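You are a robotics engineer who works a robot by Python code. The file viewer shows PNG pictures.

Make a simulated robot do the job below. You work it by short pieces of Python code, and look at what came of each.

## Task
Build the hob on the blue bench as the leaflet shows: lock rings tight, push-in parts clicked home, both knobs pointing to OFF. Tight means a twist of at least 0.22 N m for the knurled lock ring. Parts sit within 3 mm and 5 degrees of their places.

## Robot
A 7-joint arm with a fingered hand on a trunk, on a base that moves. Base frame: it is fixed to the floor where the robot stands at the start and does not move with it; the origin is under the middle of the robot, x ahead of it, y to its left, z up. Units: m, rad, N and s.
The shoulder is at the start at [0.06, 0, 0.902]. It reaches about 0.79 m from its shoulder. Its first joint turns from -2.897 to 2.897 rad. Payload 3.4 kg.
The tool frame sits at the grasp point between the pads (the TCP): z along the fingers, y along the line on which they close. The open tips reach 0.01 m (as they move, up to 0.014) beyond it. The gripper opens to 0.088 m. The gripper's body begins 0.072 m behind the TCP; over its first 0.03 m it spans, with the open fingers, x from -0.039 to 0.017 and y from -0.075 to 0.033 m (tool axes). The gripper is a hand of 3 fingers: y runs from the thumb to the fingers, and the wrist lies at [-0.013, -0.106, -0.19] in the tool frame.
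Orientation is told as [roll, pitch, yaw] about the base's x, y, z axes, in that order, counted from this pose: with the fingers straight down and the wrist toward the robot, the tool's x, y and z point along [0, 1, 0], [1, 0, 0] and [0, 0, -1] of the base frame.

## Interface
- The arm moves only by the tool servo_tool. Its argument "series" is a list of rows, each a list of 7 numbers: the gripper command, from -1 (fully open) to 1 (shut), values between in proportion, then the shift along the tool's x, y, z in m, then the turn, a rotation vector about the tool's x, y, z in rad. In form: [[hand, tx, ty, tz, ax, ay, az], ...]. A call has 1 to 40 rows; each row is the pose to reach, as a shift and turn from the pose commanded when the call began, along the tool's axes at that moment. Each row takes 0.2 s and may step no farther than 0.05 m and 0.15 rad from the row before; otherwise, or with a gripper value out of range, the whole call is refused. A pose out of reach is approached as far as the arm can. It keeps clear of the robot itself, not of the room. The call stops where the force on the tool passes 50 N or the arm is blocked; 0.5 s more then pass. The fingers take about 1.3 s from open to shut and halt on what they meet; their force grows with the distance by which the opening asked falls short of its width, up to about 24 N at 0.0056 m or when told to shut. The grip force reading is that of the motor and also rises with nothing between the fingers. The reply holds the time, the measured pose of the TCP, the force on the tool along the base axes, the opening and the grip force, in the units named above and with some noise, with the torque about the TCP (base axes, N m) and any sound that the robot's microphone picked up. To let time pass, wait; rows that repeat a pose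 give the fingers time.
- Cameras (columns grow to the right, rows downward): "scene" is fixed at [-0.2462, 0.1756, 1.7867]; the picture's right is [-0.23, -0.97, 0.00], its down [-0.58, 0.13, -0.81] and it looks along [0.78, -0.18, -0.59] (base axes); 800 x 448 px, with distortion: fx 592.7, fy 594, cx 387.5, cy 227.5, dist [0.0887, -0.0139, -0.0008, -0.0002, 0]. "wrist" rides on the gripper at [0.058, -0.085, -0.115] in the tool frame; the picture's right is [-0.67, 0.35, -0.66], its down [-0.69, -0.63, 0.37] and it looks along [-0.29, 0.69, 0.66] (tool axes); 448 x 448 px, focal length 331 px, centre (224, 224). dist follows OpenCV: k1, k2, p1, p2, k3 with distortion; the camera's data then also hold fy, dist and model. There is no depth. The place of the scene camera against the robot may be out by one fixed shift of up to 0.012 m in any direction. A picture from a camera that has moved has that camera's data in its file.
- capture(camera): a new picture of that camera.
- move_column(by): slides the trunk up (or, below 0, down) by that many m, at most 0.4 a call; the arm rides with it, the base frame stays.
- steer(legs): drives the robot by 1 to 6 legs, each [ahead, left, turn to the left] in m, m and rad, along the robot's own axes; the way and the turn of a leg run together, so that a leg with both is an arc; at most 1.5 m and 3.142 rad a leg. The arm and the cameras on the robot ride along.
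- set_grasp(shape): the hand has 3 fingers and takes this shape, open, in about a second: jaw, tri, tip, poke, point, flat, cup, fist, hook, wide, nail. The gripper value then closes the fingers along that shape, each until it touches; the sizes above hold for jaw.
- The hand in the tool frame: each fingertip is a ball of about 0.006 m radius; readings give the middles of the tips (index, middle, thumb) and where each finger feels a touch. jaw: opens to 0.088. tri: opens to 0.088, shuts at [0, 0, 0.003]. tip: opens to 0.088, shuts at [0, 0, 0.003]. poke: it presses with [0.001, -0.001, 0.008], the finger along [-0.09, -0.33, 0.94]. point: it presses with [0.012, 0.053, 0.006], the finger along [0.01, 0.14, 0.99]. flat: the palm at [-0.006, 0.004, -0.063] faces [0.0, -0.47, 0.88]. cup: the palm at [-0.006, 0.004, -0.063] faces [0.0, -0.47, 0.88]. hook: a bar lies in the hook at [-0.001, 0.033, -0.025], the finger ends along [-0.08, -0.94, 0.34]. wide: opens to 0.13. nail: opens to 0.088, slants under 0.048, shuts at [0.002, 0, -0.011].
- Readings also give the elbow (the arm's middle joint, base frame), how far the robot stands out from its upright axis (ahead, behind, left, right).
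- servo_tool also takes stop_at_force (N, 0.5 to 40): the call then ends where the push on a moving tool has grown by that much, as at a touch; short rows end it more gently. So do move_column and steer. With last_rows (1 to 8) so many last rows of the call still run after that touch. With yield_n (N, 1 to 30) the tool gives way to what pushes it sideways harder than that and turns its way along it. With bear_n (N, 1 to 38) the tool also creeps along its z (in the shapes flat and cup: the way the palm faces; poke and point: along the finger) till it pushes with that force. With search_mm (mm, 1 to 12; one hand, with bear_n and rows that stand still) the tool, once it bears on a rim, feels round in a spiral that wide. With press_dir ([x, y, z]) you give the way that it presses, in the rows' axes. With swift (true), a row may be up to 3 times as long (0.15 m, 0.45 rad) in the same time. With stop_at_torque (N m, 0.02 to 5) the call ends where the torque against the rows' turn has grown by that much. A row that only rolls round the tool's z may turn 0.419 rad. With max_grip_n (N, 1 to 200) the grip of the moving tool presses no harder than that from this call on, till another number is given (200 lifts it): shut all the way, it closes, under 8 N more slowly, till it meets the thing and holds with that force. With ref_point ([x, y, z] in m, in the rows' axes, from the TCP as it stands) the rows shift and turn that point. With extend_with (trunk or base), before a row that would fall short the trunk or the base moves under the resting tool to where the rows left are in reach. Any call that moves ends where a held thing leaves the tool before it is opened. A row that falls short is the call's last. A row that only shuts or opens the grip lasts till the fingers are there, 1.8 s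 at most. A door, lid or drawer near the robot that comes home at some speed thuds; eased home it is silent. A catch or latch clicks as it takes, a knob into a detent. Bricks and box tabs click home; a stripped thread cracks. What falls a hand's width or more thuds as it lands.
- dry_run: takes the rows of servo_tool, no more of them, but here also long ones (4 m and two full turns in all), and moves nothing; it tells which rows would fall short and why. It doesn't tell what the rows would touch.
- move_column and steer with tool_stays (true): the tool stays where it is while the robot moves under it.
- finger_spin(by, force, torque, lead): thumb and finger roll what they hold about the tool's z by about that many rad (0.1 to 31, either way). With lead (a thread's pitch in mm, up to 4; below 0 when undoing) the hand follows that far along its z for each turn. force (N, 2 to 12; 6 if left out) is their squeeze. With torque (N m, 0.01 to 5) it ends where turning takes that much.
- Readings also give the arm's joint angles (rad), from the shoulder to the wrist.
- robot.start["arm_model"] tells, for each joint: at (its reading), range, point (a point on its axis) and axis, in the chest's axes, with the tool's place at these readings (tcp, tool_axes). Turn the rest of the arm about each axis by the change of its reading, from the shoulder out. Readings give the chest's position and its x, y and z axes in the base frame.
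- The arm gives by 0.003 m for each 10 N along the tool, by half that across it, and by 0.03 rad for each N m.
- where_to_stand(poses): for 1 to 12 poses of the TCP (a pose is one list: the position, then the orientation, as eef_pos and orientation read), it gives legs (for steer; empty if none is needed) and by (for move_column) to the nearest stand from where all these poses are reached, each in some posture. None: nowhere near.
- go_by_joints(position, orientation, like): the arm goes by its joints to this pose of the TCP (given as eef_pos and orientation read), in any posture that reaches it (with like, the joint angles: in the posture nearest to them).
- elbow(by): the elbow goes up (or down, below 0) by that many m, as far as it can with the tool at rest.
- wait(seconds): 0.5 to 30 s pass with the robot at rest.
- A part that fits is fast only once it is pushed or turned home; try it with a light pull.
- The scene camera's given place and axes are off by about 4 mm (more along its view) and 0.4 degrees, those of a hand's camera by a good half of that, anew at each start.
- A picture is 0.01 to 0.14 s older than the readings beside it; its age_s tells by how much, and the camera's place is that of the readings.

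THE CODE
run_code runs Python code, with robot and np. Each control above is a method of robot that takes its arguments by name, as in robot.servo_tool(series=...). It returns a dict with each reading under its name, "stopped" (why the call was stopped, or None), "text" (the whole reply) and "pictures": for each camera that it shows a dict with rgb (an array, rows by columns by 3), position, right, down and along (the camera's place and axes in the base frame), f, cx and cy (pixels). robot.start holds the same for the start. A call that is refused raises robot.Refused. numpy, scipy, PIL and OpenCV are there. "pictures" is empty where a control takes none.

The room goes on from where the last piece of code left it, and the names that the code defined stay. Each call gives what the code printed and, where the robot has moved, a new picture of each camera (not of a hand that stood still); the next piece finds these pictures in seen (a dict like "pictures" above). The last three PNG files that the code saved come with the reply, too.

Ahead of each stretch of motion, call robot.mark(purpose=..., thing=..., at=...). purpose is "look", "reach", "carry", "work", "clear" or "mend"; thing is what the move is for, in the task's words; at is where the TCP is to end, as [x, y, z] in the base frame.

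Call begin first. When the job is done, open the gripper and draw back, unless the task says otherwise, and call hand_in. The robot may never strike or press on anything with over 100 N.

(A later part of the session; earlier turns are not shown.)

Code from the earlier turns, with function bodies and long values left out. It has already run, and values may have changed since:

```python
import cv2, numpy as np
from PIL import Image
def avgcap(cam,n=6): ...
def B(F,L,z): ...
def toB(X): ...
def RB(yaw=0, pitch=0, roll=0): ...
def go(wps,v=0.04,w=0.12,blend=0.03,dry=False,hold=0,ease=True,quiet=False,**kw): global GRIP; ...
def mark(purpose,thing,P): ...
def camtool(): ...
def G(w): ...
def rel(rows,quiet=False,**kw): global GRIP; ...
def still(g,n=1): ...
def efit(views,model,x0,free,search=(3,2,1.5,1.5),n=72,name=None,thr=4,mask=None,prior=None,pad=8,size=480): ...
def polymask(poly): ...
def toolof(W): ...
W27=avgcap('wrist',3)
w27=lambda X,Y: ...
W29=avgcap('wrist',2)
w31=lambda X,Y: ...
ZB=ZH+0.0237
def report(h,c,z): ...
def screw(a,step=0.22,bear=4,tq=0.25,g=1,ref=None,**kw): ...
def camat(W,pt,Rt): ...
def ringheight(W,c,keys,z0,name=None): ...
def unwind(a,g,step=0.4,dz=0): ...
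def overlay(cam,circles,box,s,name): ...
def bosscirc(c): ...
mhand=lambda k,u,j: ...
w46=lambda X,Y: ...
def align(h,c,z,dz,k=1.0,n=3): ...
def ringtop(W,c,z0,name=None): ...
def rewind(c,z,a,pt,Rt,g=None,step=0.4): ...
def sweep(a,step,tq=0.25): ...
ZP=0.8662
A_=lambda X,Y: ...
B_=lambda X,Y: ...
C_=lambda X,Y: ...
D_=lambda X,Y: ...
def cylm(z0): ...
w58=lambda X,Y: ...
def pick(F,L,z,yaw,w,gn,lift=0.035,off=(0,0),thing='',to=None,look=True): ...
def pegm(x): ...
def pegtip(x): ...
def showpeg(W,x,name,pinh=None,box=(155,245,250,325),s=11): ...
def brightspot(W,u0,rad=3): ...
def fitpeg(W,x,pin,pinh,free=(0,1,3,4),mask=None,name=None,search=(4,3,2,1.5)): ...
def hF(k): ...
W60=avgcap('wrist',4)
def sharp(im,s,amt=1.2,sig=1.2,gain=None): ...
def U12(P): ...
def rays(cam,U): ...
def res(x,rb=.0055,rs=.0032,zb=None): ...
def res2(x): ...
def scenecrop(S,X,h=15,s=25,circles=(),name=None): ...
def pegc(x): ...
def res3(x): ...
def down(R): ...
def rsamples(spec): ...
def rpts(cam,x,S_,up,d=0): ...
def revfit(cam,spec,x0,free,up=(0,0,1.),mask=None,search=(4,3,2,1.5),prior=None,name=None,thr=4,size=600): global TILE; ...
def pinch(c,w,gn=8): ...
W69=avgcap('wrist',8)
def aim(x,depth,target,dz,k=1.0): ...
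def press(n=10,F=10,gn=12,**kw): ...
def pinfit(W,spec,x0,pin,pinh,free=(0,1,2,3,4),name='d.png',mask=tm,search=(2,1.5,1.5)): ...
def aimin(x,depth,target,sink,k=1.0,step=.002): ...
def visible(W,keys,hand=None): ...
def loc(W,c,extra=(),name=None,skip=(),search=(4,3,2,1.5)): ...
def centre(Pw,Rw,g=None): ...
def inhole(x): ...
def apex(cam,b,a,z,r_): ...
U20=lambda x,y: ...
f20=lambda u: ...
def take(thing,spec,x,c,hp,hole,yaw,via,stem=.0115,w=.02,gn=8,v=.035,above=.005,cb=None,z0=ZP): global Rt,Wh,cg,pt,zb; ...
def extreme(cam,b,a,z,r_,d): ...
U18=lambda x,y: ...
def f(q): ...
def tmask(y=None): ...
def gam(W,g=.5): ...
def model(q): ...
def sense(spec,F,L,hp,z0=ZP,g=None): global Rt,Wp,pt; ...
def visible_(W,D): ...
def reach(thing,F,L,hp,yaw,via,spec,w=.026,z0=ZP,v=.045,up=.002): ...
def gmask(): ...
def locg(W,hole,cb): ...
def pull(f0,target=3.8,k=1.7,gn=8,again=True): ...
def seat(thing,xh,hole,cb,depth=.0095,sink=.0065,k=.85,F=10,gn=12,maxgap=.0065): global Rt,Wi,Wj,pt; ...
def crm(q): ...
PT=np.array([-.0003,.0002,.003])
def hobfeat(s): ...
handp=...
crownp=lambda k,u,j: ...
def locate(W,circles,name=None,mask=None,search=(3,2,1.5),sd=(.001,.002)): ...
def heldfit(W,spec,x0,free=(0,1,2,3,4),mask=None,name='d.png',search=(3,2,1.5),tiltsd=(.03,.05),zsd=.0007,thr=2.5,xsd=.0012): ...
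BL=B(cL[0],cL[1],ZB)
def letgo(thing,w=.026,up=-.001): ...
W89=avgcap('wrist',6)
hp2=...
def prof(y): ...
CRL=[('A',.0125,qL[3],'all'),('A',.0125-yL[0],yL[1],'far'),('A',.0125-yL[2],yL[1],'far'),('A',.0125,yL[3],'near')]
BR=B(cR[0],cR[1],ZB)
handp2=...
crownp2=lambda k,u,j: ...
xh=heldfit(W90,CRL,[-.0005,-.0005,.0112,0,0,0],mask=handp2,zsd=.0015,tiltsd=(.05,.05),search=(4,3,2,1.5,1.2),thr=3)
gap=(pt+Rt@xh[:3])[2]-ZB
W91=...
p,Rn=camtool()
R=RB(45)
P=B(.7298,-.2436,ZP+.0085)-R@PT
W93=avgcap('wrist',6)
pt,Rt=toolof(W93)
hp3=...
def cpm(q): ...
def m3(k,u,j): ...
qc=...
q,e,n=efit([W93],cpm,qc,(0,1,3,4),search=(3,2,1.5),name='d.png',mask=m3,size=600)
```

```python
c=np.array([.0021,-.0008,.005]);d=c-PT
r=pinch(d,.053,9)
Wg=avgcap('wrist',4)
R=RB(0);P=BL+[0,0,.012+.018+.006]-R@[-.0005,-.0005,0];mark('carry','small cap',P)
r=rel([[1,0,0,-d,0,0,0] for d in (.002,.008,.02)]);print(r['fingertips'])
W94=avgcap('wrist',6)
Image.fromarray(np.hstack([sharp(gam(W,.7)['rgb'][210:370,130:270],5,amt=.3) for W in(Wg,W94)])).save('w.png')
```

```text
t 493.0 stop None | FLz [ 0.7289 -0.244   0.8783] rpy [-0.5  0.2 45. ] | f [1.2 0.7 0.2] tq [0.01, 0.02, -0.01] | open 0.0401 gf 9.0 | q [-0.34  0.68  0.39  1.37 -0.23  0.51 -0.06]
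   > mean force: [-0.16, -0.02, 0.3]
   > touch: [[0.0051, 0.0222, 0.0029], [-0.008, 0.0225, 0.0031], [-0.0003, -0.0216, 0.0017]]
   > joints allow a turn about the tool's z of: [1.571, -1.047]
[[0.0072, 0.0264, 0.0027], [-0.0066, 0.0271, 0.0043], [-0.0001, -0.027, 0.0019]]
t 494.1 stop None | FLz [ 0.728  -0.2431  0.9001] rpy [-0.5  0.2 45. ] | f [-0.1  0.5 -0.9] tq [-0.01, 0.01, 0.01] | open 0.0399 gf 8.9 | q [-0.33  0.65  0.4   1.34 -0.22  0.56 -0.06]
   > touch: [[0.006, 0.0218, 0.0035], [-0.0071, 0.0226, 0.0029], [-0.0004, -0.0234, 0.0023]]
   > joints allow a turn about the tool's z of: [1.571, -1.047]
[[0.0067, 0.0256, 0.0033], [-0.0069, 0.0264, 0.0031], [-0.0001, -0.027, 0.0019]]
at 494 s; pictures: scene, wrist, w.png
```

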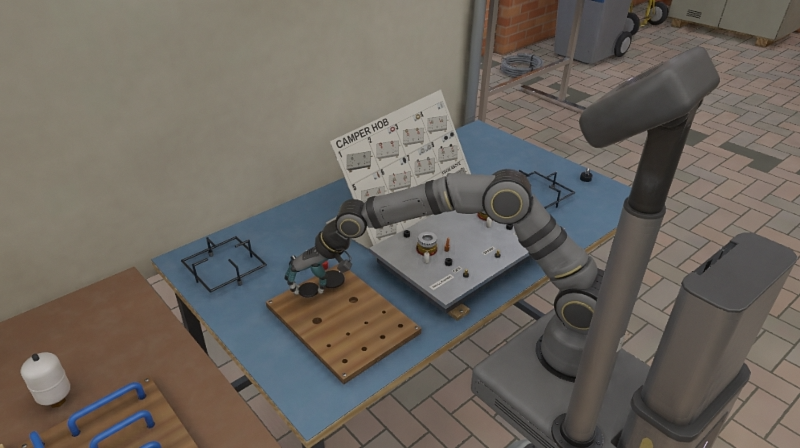

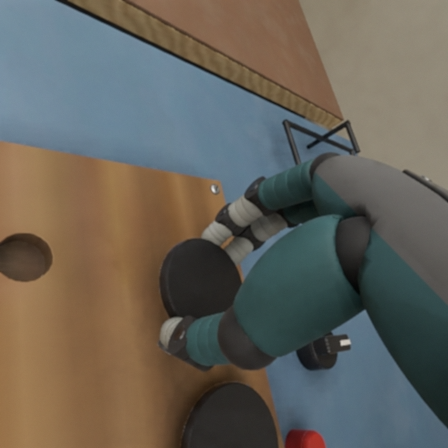

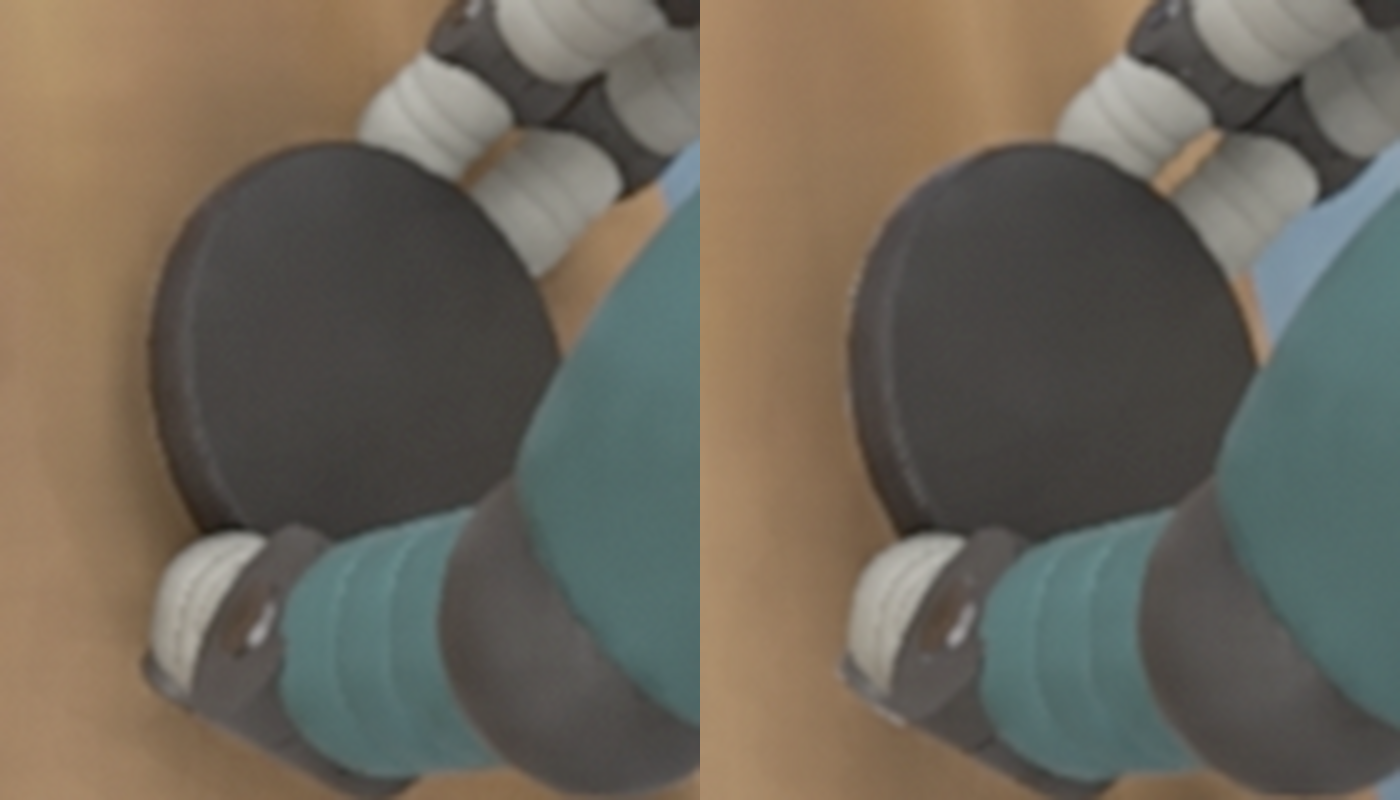

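```python
p,Rn=camtool();P=BL+[0,0,.031]-R@[-.0005,-.0005,0]
r=go([(p+[0,0,.04],Rn),(B(.70,-.35,.985),RB(30)),(B(.655,-.50,.992),RB(3)),(P+[0,0,.014],R),(P,R)],v=.04,blend=.02,hold=1);print(r['fingertips'])
W95=avgcap('wrist',8)
pt,Rt=locate(W95,hobfeat('L'),mask=crownp,search=(4,3,2,1.5),name='l.png')
CPS=[('A',0,.0227,'near'),('A',.0046,.0223,'far'),('L',.0005,.004,.0227)]
xh=heldfit(W95,CPS,[-.0003,-.0002,.0042,0,0,0],mask=handp,zsd=.0012,tiltsd=(.03,.03),search=(4,3,2,1.5,1.2),thr=5)
rows=aimin(xh,.006,BL+[0,0,.012],.004,k=.5,step=.003)
```

```text
t 497.4 stop None | FLz [ 0.6495 -0.5318  0.9622] rpy [ 0.2 -0.1 -0.2] | f [ 0.3 -0.6 -1.2] tq [-0.02, 0.0, -0.01] | open 0.0398 gf 9.2 | q [ 0.01 -0.2   0.18  2.18 -0.13  0.52  0.26]
   > touch: [[0.006, 0.0221, 0.0031], [-0.0071, 0.0221, 0.003], [0.0002, -0.023, 0.0016]]
   > joints allow a turn about the tool's z of: [2.618, -2.967]
[[0.0067, 0.0256, 0.0033], [-0.0069, 0.0264, 0.0031], [-0.0001, -0.027, 0.0019]]
locate [ 0.6  0.4 -0.9] [-0.5 -0.2 -0.3] 56 tool [ 0.6488 -0.5327  0.9612]
held [-0.69 -0.22  4.49] tilt [0.9 1. ] 0.13 33 mid [-0.1  -0.1   2.55]
point off [-1.3  -0.98  4.81] lean [-0.7 -0.5 -0. ]
at 497 s; pictures: scene, wrist, l.png, d.png
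```

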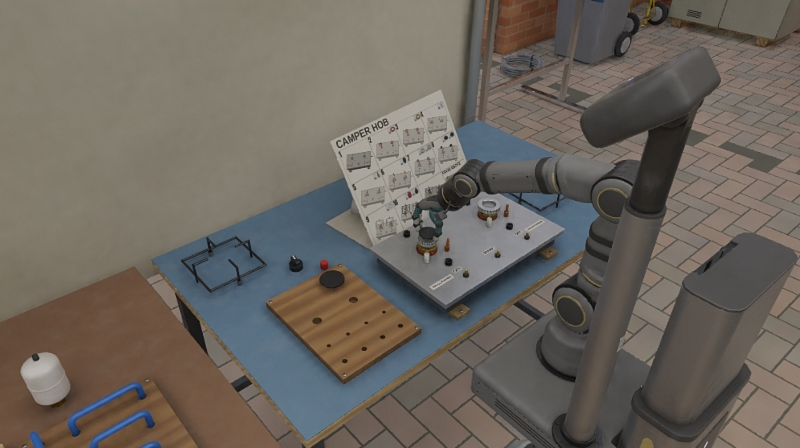

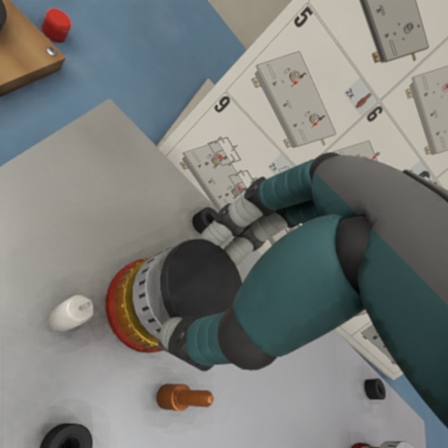

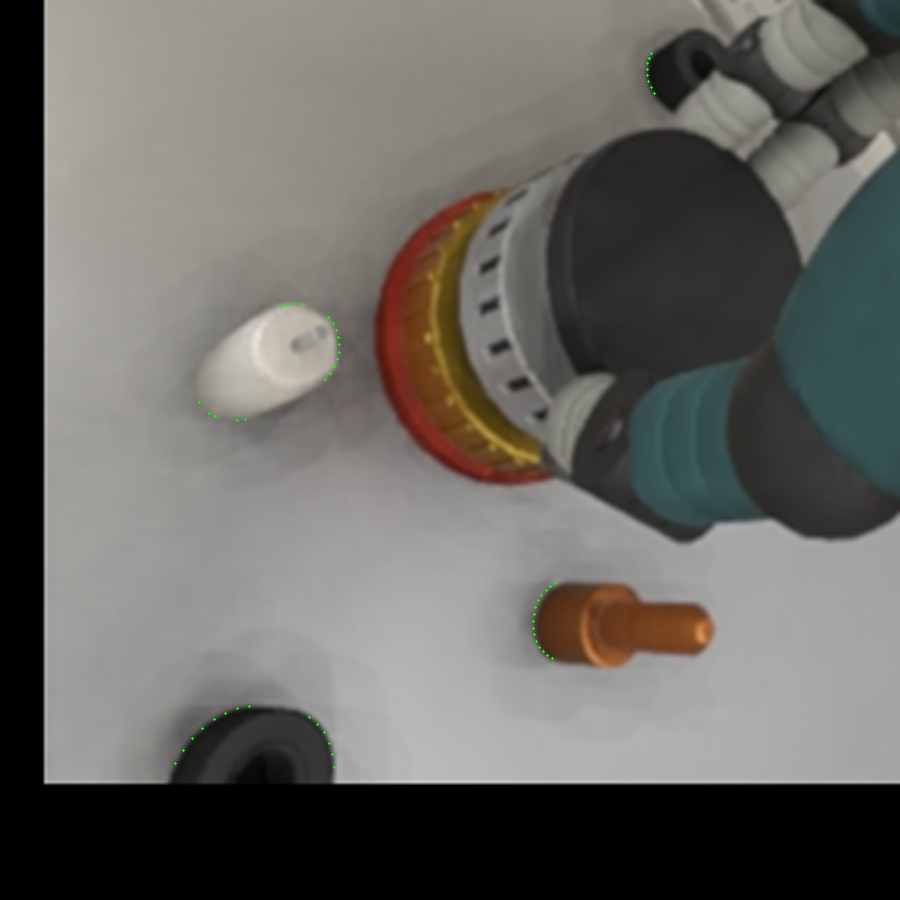

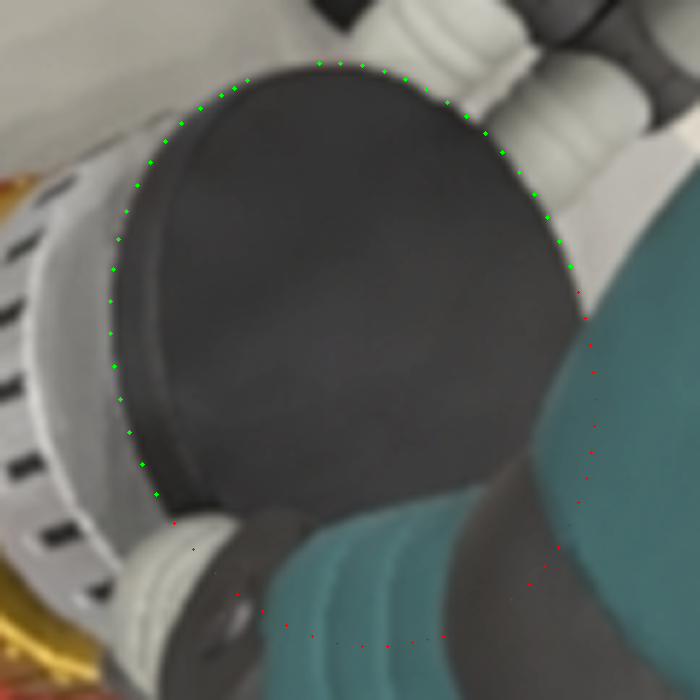

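```python
mark('carry','small cap',BL+[0,0,.0165])
r=rel(aimin(xh,.006,BL+[0,0,.012],.0055,k=.5,step=.0025),stop_at_force=3)
W96=avgcap('wrist',6);pt,Rt=locate(W96,hobfeat('L'),mask=crownp);gap=(pt+Rt@xh[:3])[2]-ZB-.012;print('gap',gap)
if gap<.004:
    r=press(4,F=6,gn=9)
    W96=avgcap('wrist',6);pt,Rt=locate(W96,hobfeat('L'),mask=crownp)
x2=heldfit(W96,CPS,xh,mask=handp,zsd=.0015,tiltsd=(.03,.03),search=(3,2,1.5,1.2),thr=5);print('underside vs crown top',toB(pt+Rt@x2[:3]-BL-[0,0,.012])*1000)
```

```text
point off [-1.3  -0.98  4.81] lean [-0.7 -0.5 -0. ]
t 499.0 stop None | FLz [ 0.6507 -0.5314  0.9521] rpy [-0.1 -0.5 -0.2] | f [-0.5 -0.2  0.1] tq [-0.03, -0.01, -0.01] | open 0.0397 gf 8.7 | q [ 0.02 -0.18  0.2   2.2  -0.16  0.48  0.3 ]
   > touch: [[0.0056, 0.0216, 0.0033], [-0.0071, 0.0221, 0.0033], [-0.0003, -0.0228, 0.0021]]
   > joints allow a turn about the tool's z of: [2.618, 0.0]
locate [ 0.1 -0.3  0.3] [-0.4 -0.8 -2.1] 44 tool [ 0.651  -0.5308  0.9504]
gap 5.996489481973483e-06
t 500.0 stop None | FLz [ 0.6523 -0.5299  0.9493] rpy [-0.1 -0.6 -0.2] | f [-1.3 -0.4  5.5] tq [-0.01, -0.02, -0.01] | open 0.0396 gf 8.6 | q [ 0.02 -0.18  0.2   2.2  -0.17  0.47  0.31]
   > mean force: [-0.24, -0.47, 3.15]
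   > touch: [[0.0055, 0.021, 0.0032], [-0.0073, 0.0217, 0.0025], [-0.0001, -0.0223, 0.0021]]
   > joints allow a turn about the tool's z of: [2.618, 0.0]
locate [-0.8  0.3 -0.4] [ 0.1 -0.2 -0.7] 46 tool [ 0.6512 -0.5301  0.9495]
held [-1.11 -0.03  3.96] tilt [ 0.5 -0.2] 0.1 32 mid [-0.1  -0.1   2.55]
underside vs crown top [ 1.5023  1.0935 -0.4152]
at 500 s; pictures: scene, wrist, d.png
```

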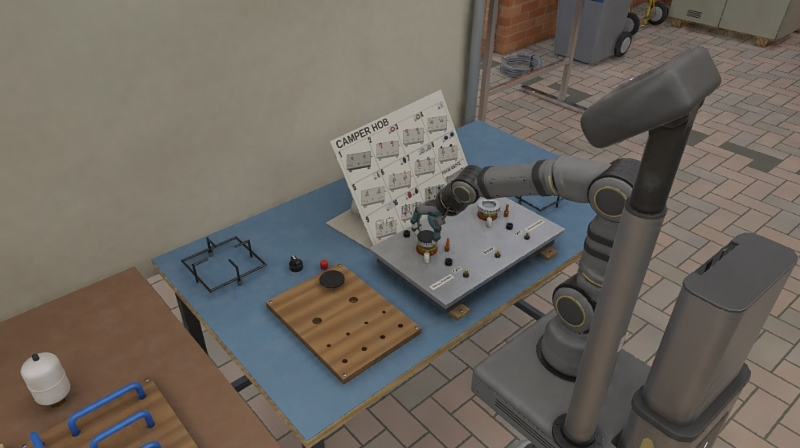

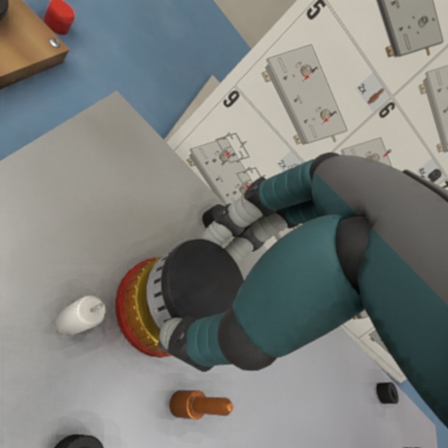

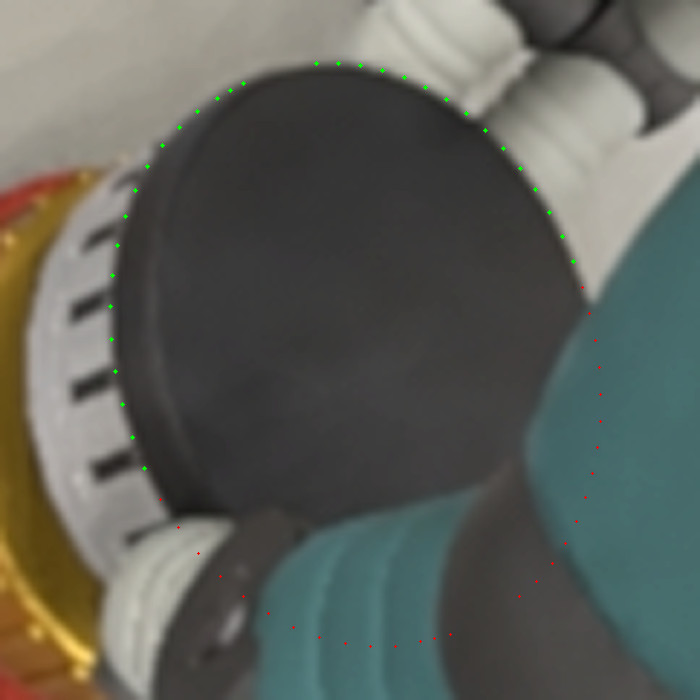

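```python
mark('clear','small cap',BL+[0,0,.055])
r=rel([[1,-.0004,-.0005,-.0018,0,0,0],[G(.058),-.0004,-.0005,-.0018,0,0,0]],quiet=True)
W97=avgcap('wrist',6)
p,Rn=camtool();R=RB(35);P=B(.7445,-.3192,ZP+.008)-R@PT;mark('reach','large cap',P)
r=go([(p+[0,0,.04],RB(0),G(.062)),(B(.68,-.45,.992),RB(12),G(.07)),(P+[0,0,.06],R,G(.074)),(P+[0,0,.02],R),(P+[0,0,.003],R,G(.072))],v=.04,blend=.02,hold=1)
W98=avgcap('wrist',6);pt,Rt=toolof(W98)
q,e,n=efit([W98],cpm,[.7445,-.3192,.8768,.0293,.0046],(0,1,3),search=(7,4,3,2,1.5),name='d.png',mask=hp2,size=600);c=Rt.T@(B(q[0],q[1],ZP+.008)-pt);print('cap L',q,e,n,'in tool',c*1000,toB(pt))
Image.fromarray(sharp(gam(W97,.7)['rgb'][200:390,100:290],4,amt=.3)).save('w.png')
```

```text
t 504.1 stop None | FLz [ 0.7476 -0.3204  0.8823] rpy [-0.4 -0.2 34.9] | f [-1.1  0.2 -0.3] tq [0.0, 0.01, -0.04] | open 0.0717 gf 0.0 | q [-0.21  0.55  0.35  1.54 -0.21  0.44 -0.  ]
   > joints allow a turn about the tool's z of: [1.745, -1.222]
cap L [ 0.7453 -0.3174  0.8768  0.0294  0.0046] 0.105 41 in tool [ 3.3238 -0.8348  7.925 ] [ 0.7479 -0.3196  0.8821]
at 504 s; pictures: scene, wrist, d.png, w.png
```

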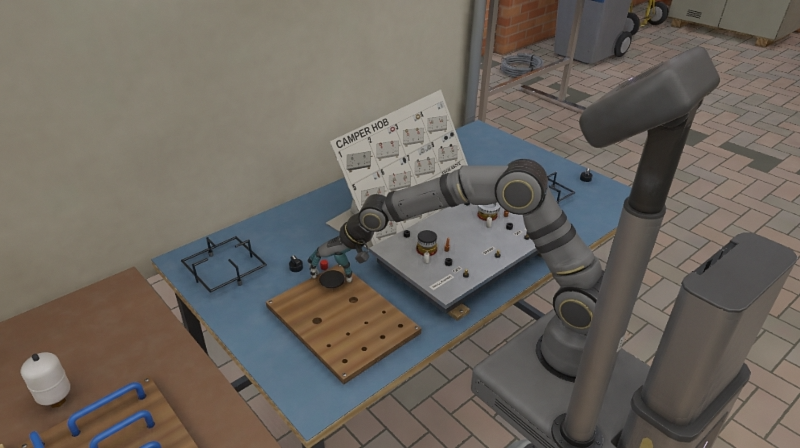

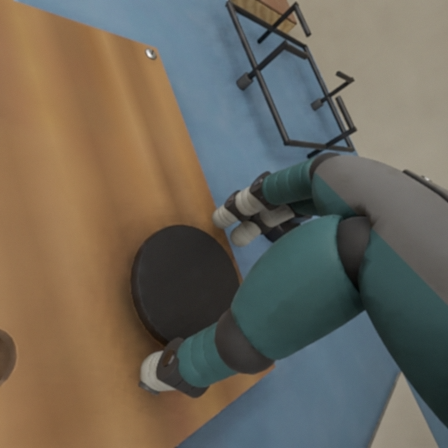

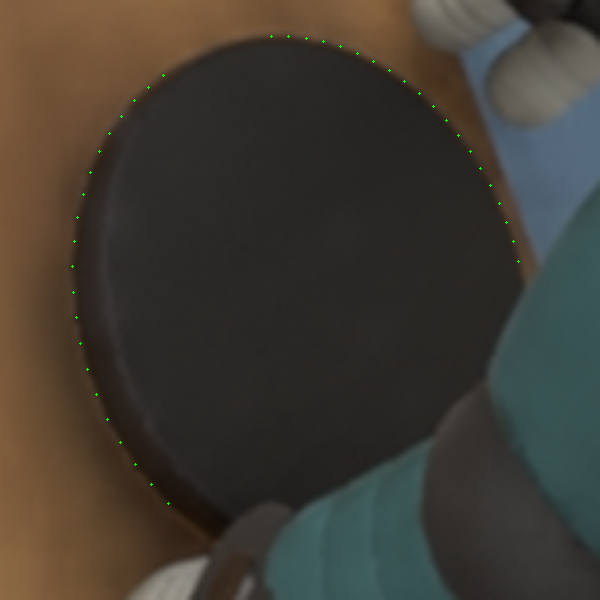

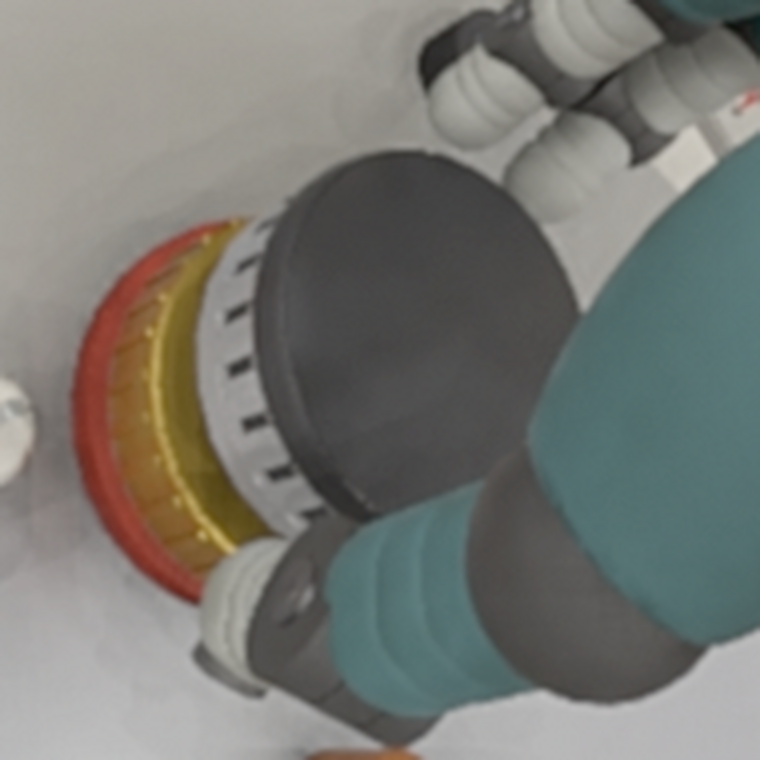

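```python
d=c-PT-[0,0,.0004]
r=rel([[G(.07),*(d*.7),0,0,0],[G(.067),*d,0,0,0]],quiet=True)
Wg=avgcap('wrist',6);pt,Rt=toolof(Wg)
q,e,n=efit([Wg],cpm,q,(0,1),search=(5,3,2,1.5),mask=hp2);c=Rt.T@(B(q[0],q[1],ZP+.008)-pt);print('in tool',c*1000,toB(pt),r['force'])
d=c-PT-[0,0,.0004]
r=pinch(d,.065,9) if np.linalg.norm(d)>.001 else rel(still(1,3),max_grip_n=9)
R=RB(0);P=BR+[0,0,.032]-R@[-.0005,-.0005,0];mark('carry','large cap',P)
r=rel([[1,0,0,-d,0,0,0] for d in (.002,.008,.02)]);print(r['fingertips'])
if r['opening']>.048 and all(t is not None for t in r['touch']) and max(t[2] for t in r['touch'])<.0052:
    p,Rn=camtool()
    r=go([(p+[0,0,.06],Rn),(B(.725,-.40,.995),RB(28)),(B(.66,-.70,.998),RB(3)),(P+[0,0,.016],R),(P,R)],v=.045,blend=.02,hold=1);print(r['fingertips'])
    W99=avgcap('wrist',8)
    pt,Rt=locate(W99,hobfeat('R'),mask=crownp2,search=(4,3,2,1.5),name='l.png')
    CPL=[('A',0,.0294,'near'),('A',.0046,.029,'far'),('L',.0005,.004,.0294)]
    xh=heldfit(W99,CPL,[-.0003,-.0002,.0044,0,0,0],mask=handp2,zsd=.0012,tiltsd=(.03,.03),search=(5,3,2,1.5,1.2),thr=5)
    rows=aimin(xh,.006,BR+[0,0,.012],.004,k=.5,step=.003)
```

```text
in tool [-2.0389  0.0203  2.0949] [ 0.7433 -0.316   0.8763] [-0.3, -0.3, 0.5]
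t 507.6 stop None | FLz [ 0.7435 -0.3184  0.8771] rpy [-0.4 -0.2 34.9] | f [-0.2  0.3 -0.2] tq [0.01, 0.0, -0.01] | open 0.0546 gf 9.2 | q [-0.22  0.55  0.34  1.56 -0.21  0.42  0.01]
   > mean force: [0.19, 0.14, 0.19]
   > touch: [[0.0059, 0.0295, 0.0042], [-0.0064, 0.0286, 0.0028], [-0.0002, -0.0292, 0.0029]]
   > joints allow a turn about the tool's z of: [1.745, -1.396]
[[0.0072, 0.0336, 0.0043], [-0.0073, 0.0325, 0.0029], [-0.0006, -0.0331, 0.003]]
t 508.7 stop None | FLz [ 0.7438 -0.3205  0.8977] rpy [-0.4 -0.2 34.9] | f [ 0.4 -0.8 -1.1] tq [0.0, -0.03, 0.0] | open 0.0541 gf 9.0 | q [-0.21  0.52  0.36  1.54 -0.2   0.47 -0.  ]
   > touch: [[0.0062, 0.0297, 0.0043], [-0.0077, 0.0292, 0.0033], [0.0001, -0.0286, 0.0032]]
   > joints allow a turn about the tool's z of: [1.745, -1.222]
[[0.0072, 0.0336, 0.0043], [-0.0073, 0.0325, 0.0029], [-0.0006, -0.0331, 0.003]]
t 512.3 stop None | FLz [ 0.6495 -0.748   0.9677] rpy [-0.1  0.3 -0.1] | f [ 0.5  0.2 -1. ] tq [0.03, -0.01, 0.02] | open 0.0563 gf 8.6 | q [ 0.43 -0.04 -0.09  2.    0.5   0.67 -0.84]
   > touch: [[0.0056, 0.0292, 0.0044], [-0.0073, 0.0295, 0.0034], [-0.0005, -0.029, 0.0033]]
   > joints allow a turn about the tool's z of: [0.349, -2.094]
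[[0.0072, 0.0336, 0.0043], [-0.0073, 0.0325, 0.0029], [-0.001, -0.0335, 0.003]]
locate [0.7 0.2 1.3] [-0.2 -1.8 -0.2] 48 tool [ 0.6487 -0.7481  0.9663]
held [-0.3   0.16  4.51] tilt [1.  0.1] 0.11 30 mid [-0.525  0.175  3.3  ]
point off [-0.88  0.02  9.86] lean [ 0.  -0.7  0. ]
at 512 s; pictures: scene, wrist, l.png, d.png
```

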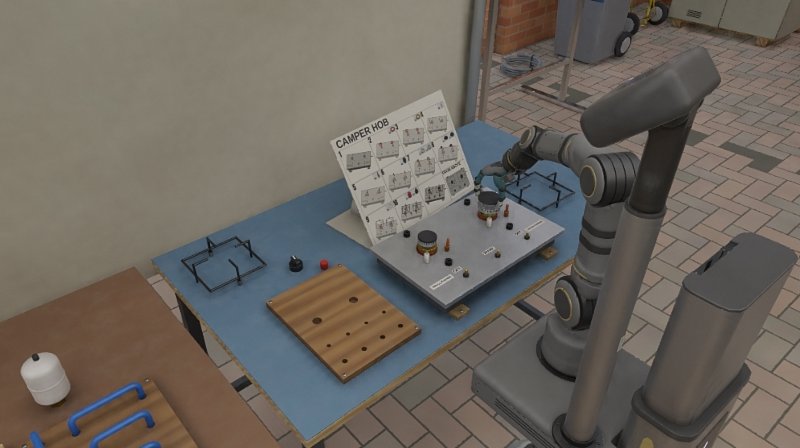

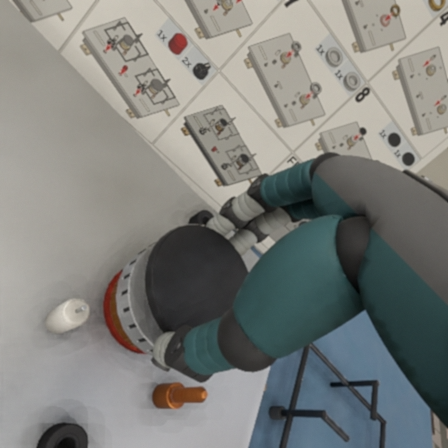

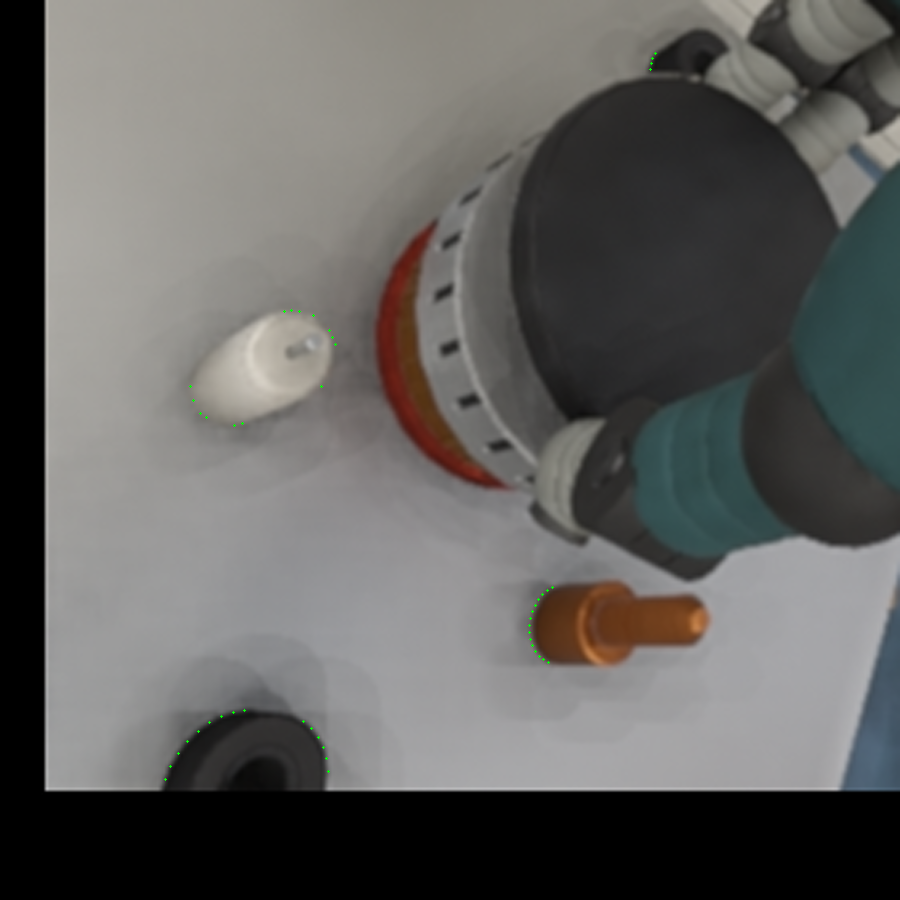

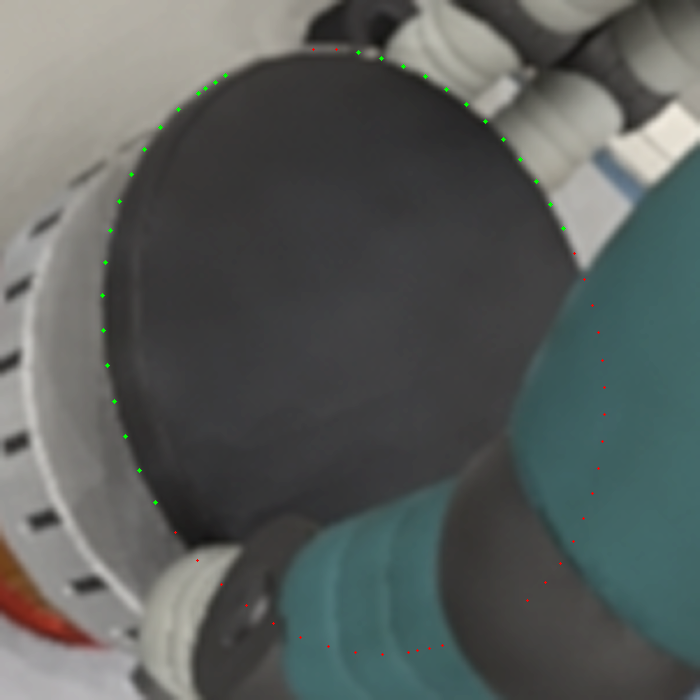

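```python
mark('carry','large cap',BR+[0,0,.0165])
r=rel(aimin(xh,.006,BR+[0,0,.012],.0055,k=.5,step=.0025),stop_at_force=3)
W100=avgcap('wrist',6);pt,Rt=locate(W100,hobfeat('R'),mask=crownp2);gap=(pt+Rt@xh[:3])[2]-ZB-.012;print('gap',gap)
if gap<.004:
    r=press(4,F=5,gn=9)
    W100=avgcap('wrist',6);pt,Rt=locate(W100,hobfeat('R'),mask=crownp2)
x2=heldfit(W100,CPL,xh,mask=handp2,zsd=.0015,tiltsd=(.03,.03),search=(3,2,1.5,1.2),thr=5);print('underside vs crown top',toB(pt+Rt@x2[:3]-BR-[0,0,.012])*1000)
```

```text
point off [-0.88  0.02  9.86] lean [ 0.  -0.7  0. ]
t 514.0 stop None | FLz [ 0.6519 -0.7471  0.9514] rpy [-0.1 -0.5 -0.1] | f [-0.1 -0.3 -0.9] tq [0.04, 0.01, 0.01] | open 0.0545 gf 8.5 | q [ 0.43 -0.03 -0.1   2.05  0.56  0.61 -0.91]
   > touch: [[0.0062, 0.029, 0.0035], [-0.0067, 0.0291, 0.0018], [0.0002, -0.0287, 0.0031]]
   > joints allow a turn about the tool's z of: [0.175, -2.269]
locate [ 0.2 -0.4  0.1] [ 0.1 -0.8 -1.4] 41 tool [ 0.6494 -0.7469  0.9502]
gap -0.00019397082513993372
t 515.1 stop None | FLz [ 0.6509 -0.747   0.9507] rpy [-0.2 -0.5 -0.1] | f [-0.1  0.2  3.5] tq [-0.03, -0.01, 0.01] | open 0.0547 gf 9.3 | q [ 0.43 -0.03 -0.1   2.05  0.56  0.61 -0.92]
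   > mean force: [0.26, 0.14, 1.69]
   > touch: [[0.0062, 0.0286, 0.0038], [-0.0073, 0.0287, 0.0028], [-0.0004, -0.0288, 0.0025]]
   > joints allow a turn about the tool's z of: [0.175, -2.269]
locate [0.7 0.4 0.6] [ 0.  -0.7 -0. ] 30 tool [ 0.6502 -0.7477  0.9487]
held [-0.18  0.58  3.71] tilt [ 1.  -0.1] 0.17 32 mid [-0.025  0.475  3.75 ]
underside vs crown top [ 1.2329  0.5512 -0.943 ]
at 515 s; pictures: scene, wrist, d.png
```

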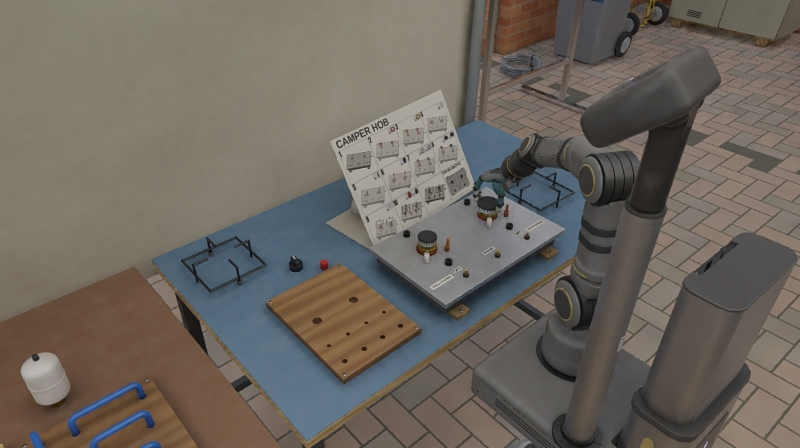

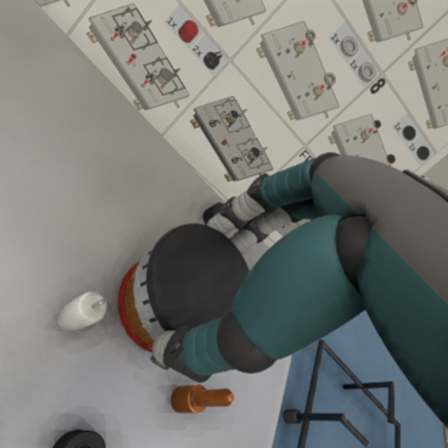

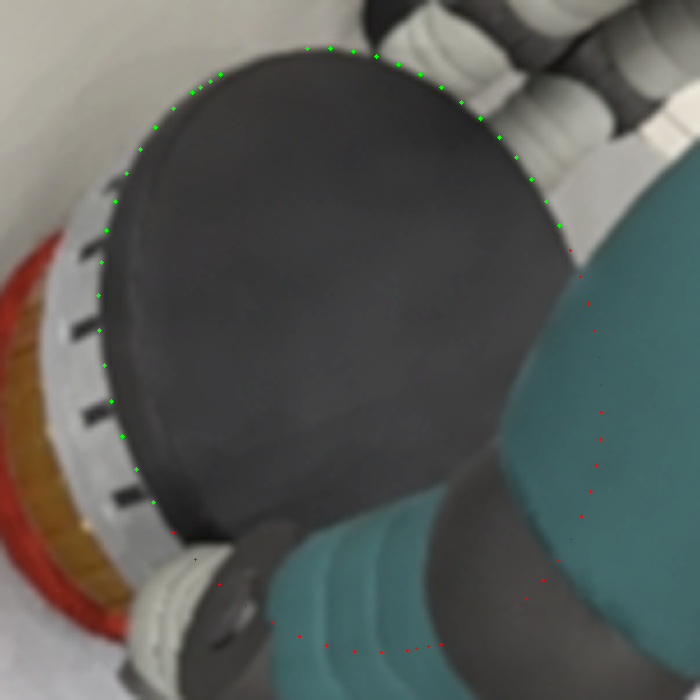

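```python
S=avgcap('scene',24)
a=sharp(S['rgb'][228:298,175:275],9,amt=.6,gain=(0,200));b=sharp(S['rgb'][160:230,495:605],9,amt=.6,gain=(0,200))
Image.fromarray(np.hstack([a,b])).save('s.png')
Image.fromarray(np.hstack([cv2.resize(gam(W,.7)['rgb'],None,fx=2,fy=2,interpolation=cv2.INTER_CUBIC) for W in(W29,W98)])).save('w.png')
Image.fromarray(np.hstack([sharp(W100['rgb'][85:190,185:285],8,amt=.5),sharp(W100['rgb'][0:105,85:185],8,amt=.5)])).save('c.png')
```

```text
at 515 s; pictures: s.png, w.png, c.png
```

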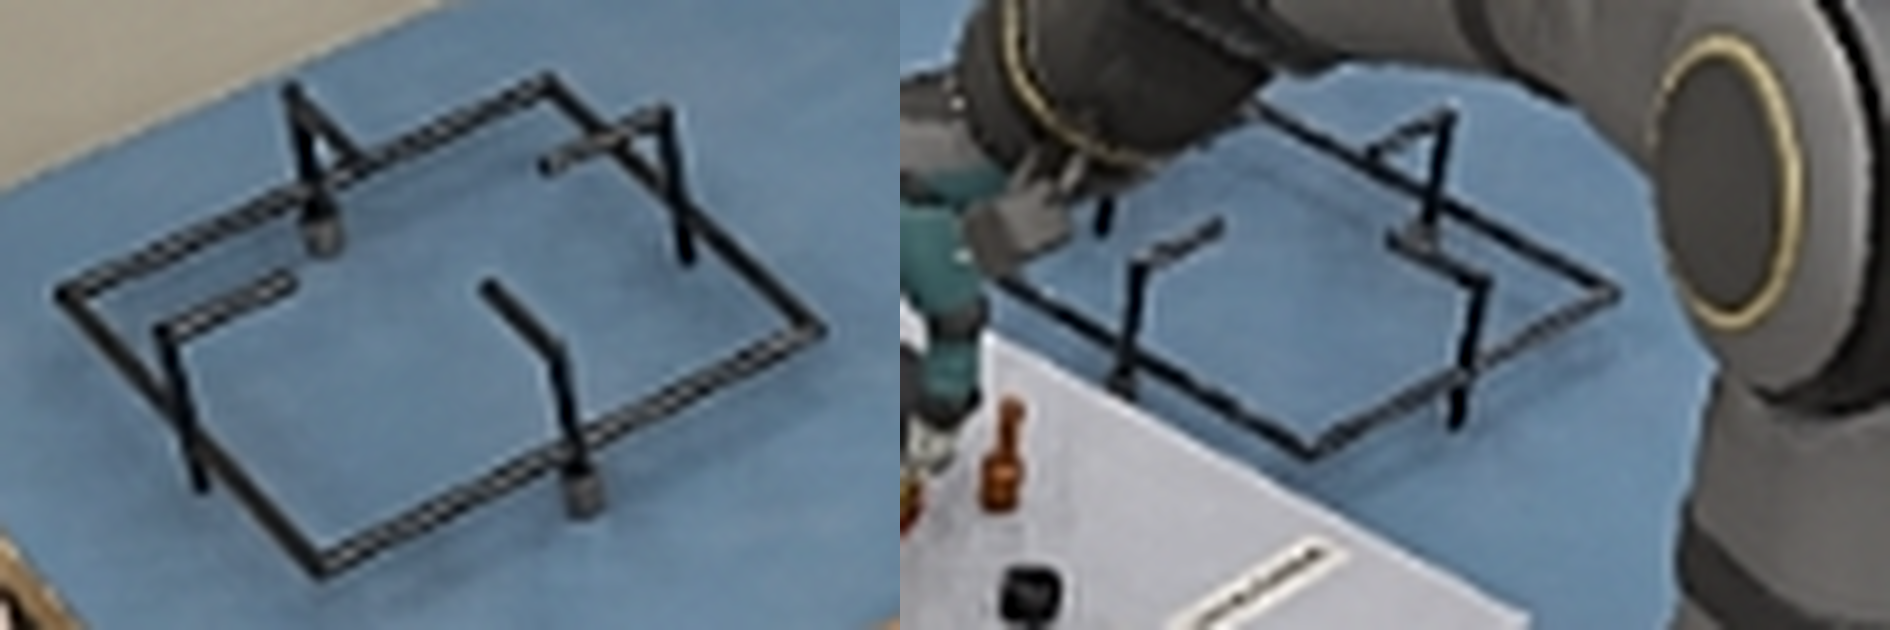

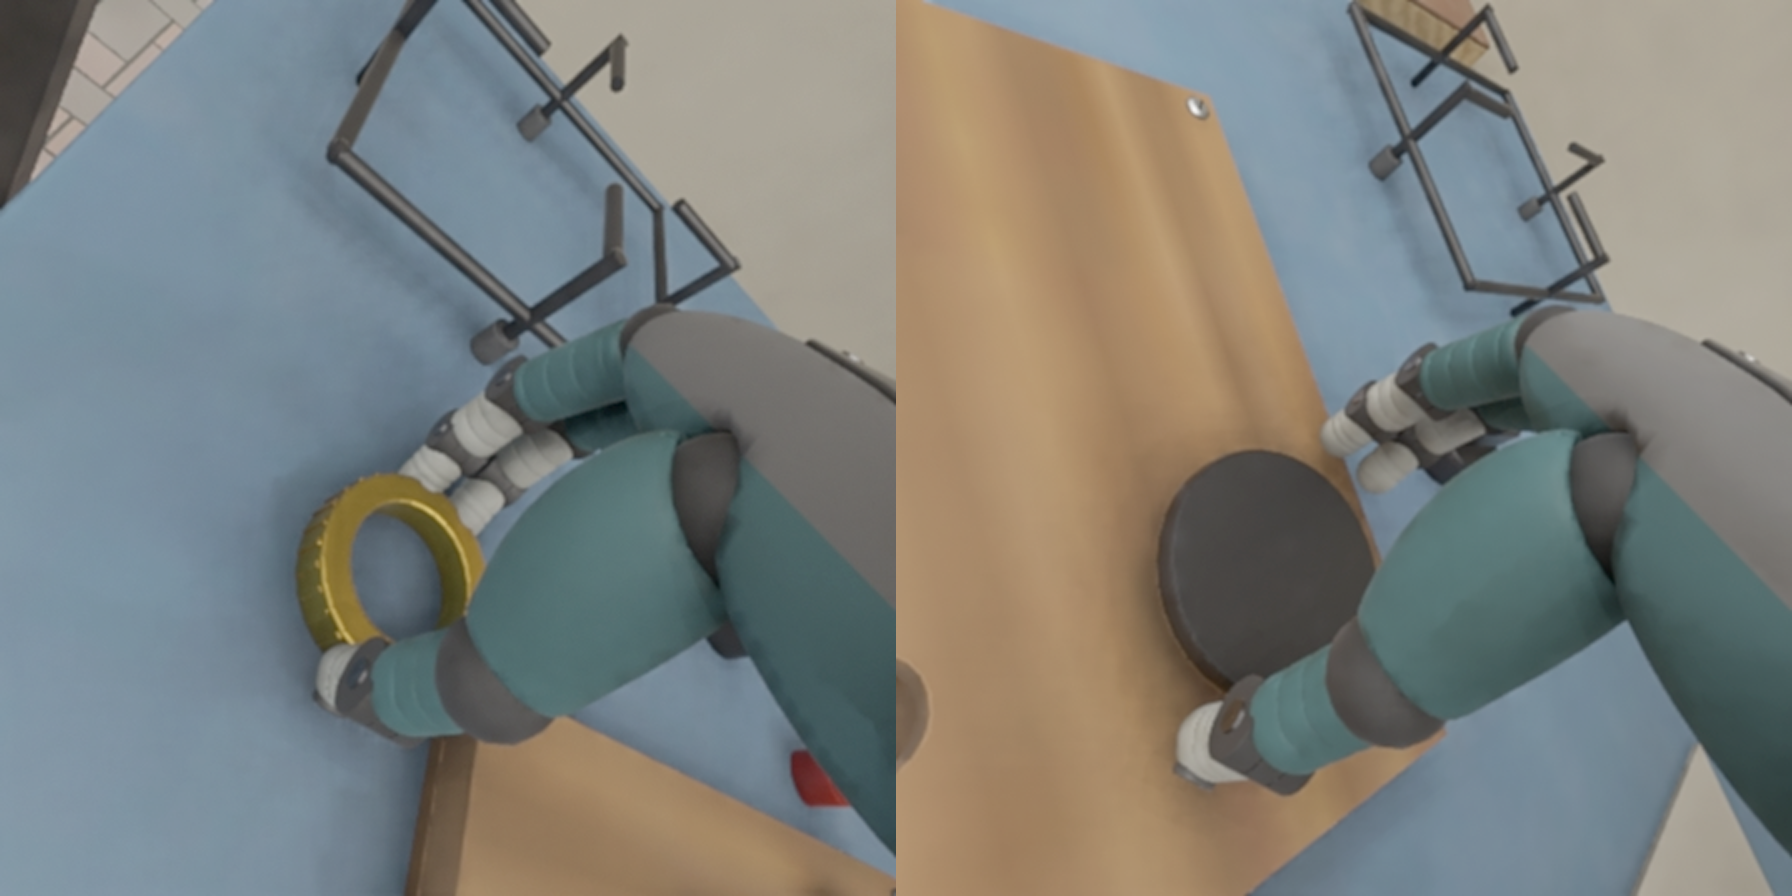

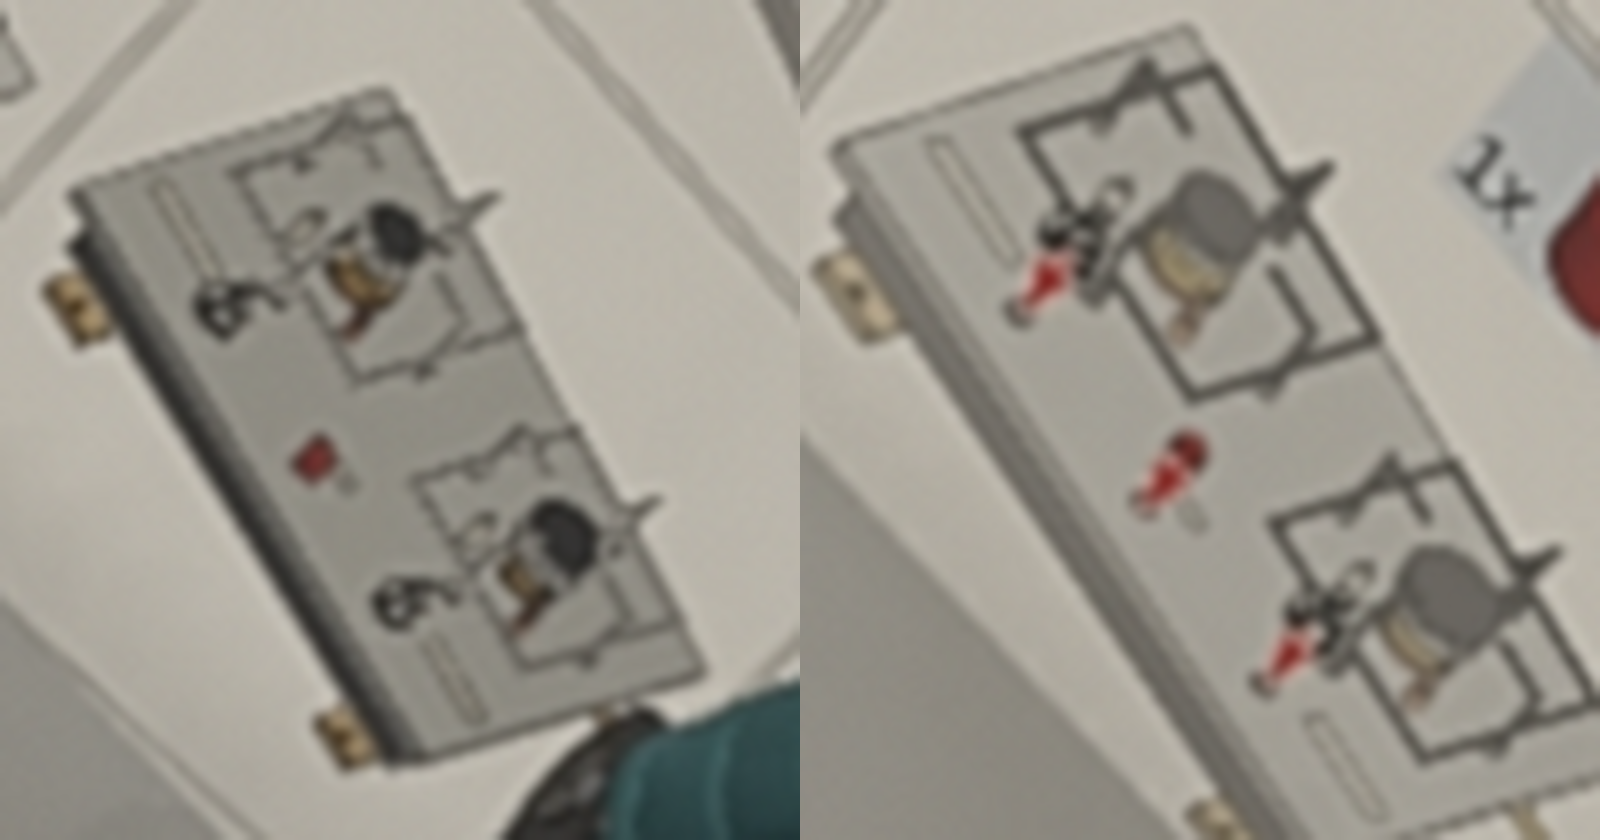

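```python
Image.fromarray(sharp(gam(W29,.7)['rgb'][0:200,150:380],5,amt=.5)).save('c.png')
Image.fromarray(sharp(gam(W98,.7)['rgb'][0:170,215:370],6,amt=.5)).save('d.png')
for k in('W28','W29','W30','W98','W89'): print(k,toB(globals()[k]['position']))
# leaflet icon of step 9
W=W69
for nm in ('W60','W86','W95','W97'):
    print(nm,toB(globals()[nm]['position']))
Image.fromarray(np.hstack([sharp(W95['rgb'][95:215,165:275],7,amt=.6),sharp(W60['rgb'][60:180,240:350],7,amt=.6)])).save('l.png')
```

```text
W28 [ 0.7422 -0.0685  1.009 ]
W29 [ 0.7385 -0.066   0.9747]
W30 [ 0.7405 -0.0663  1.025 ]
W98 [ 0.6437 -0.3204  0.9966]
W89 [ 0.5588 -0.3283  0.9939]
W60 [ 0.5139 -0.7351  1.0548]
W86 [ 0.566  -0.4734  1.0781]
W95 [ 0.5641 -0.4744  1.0758]
W97 [ 0.563  -0.4733  1.0618]
at 515 s; pictures: c.png, d.png, l.png
```

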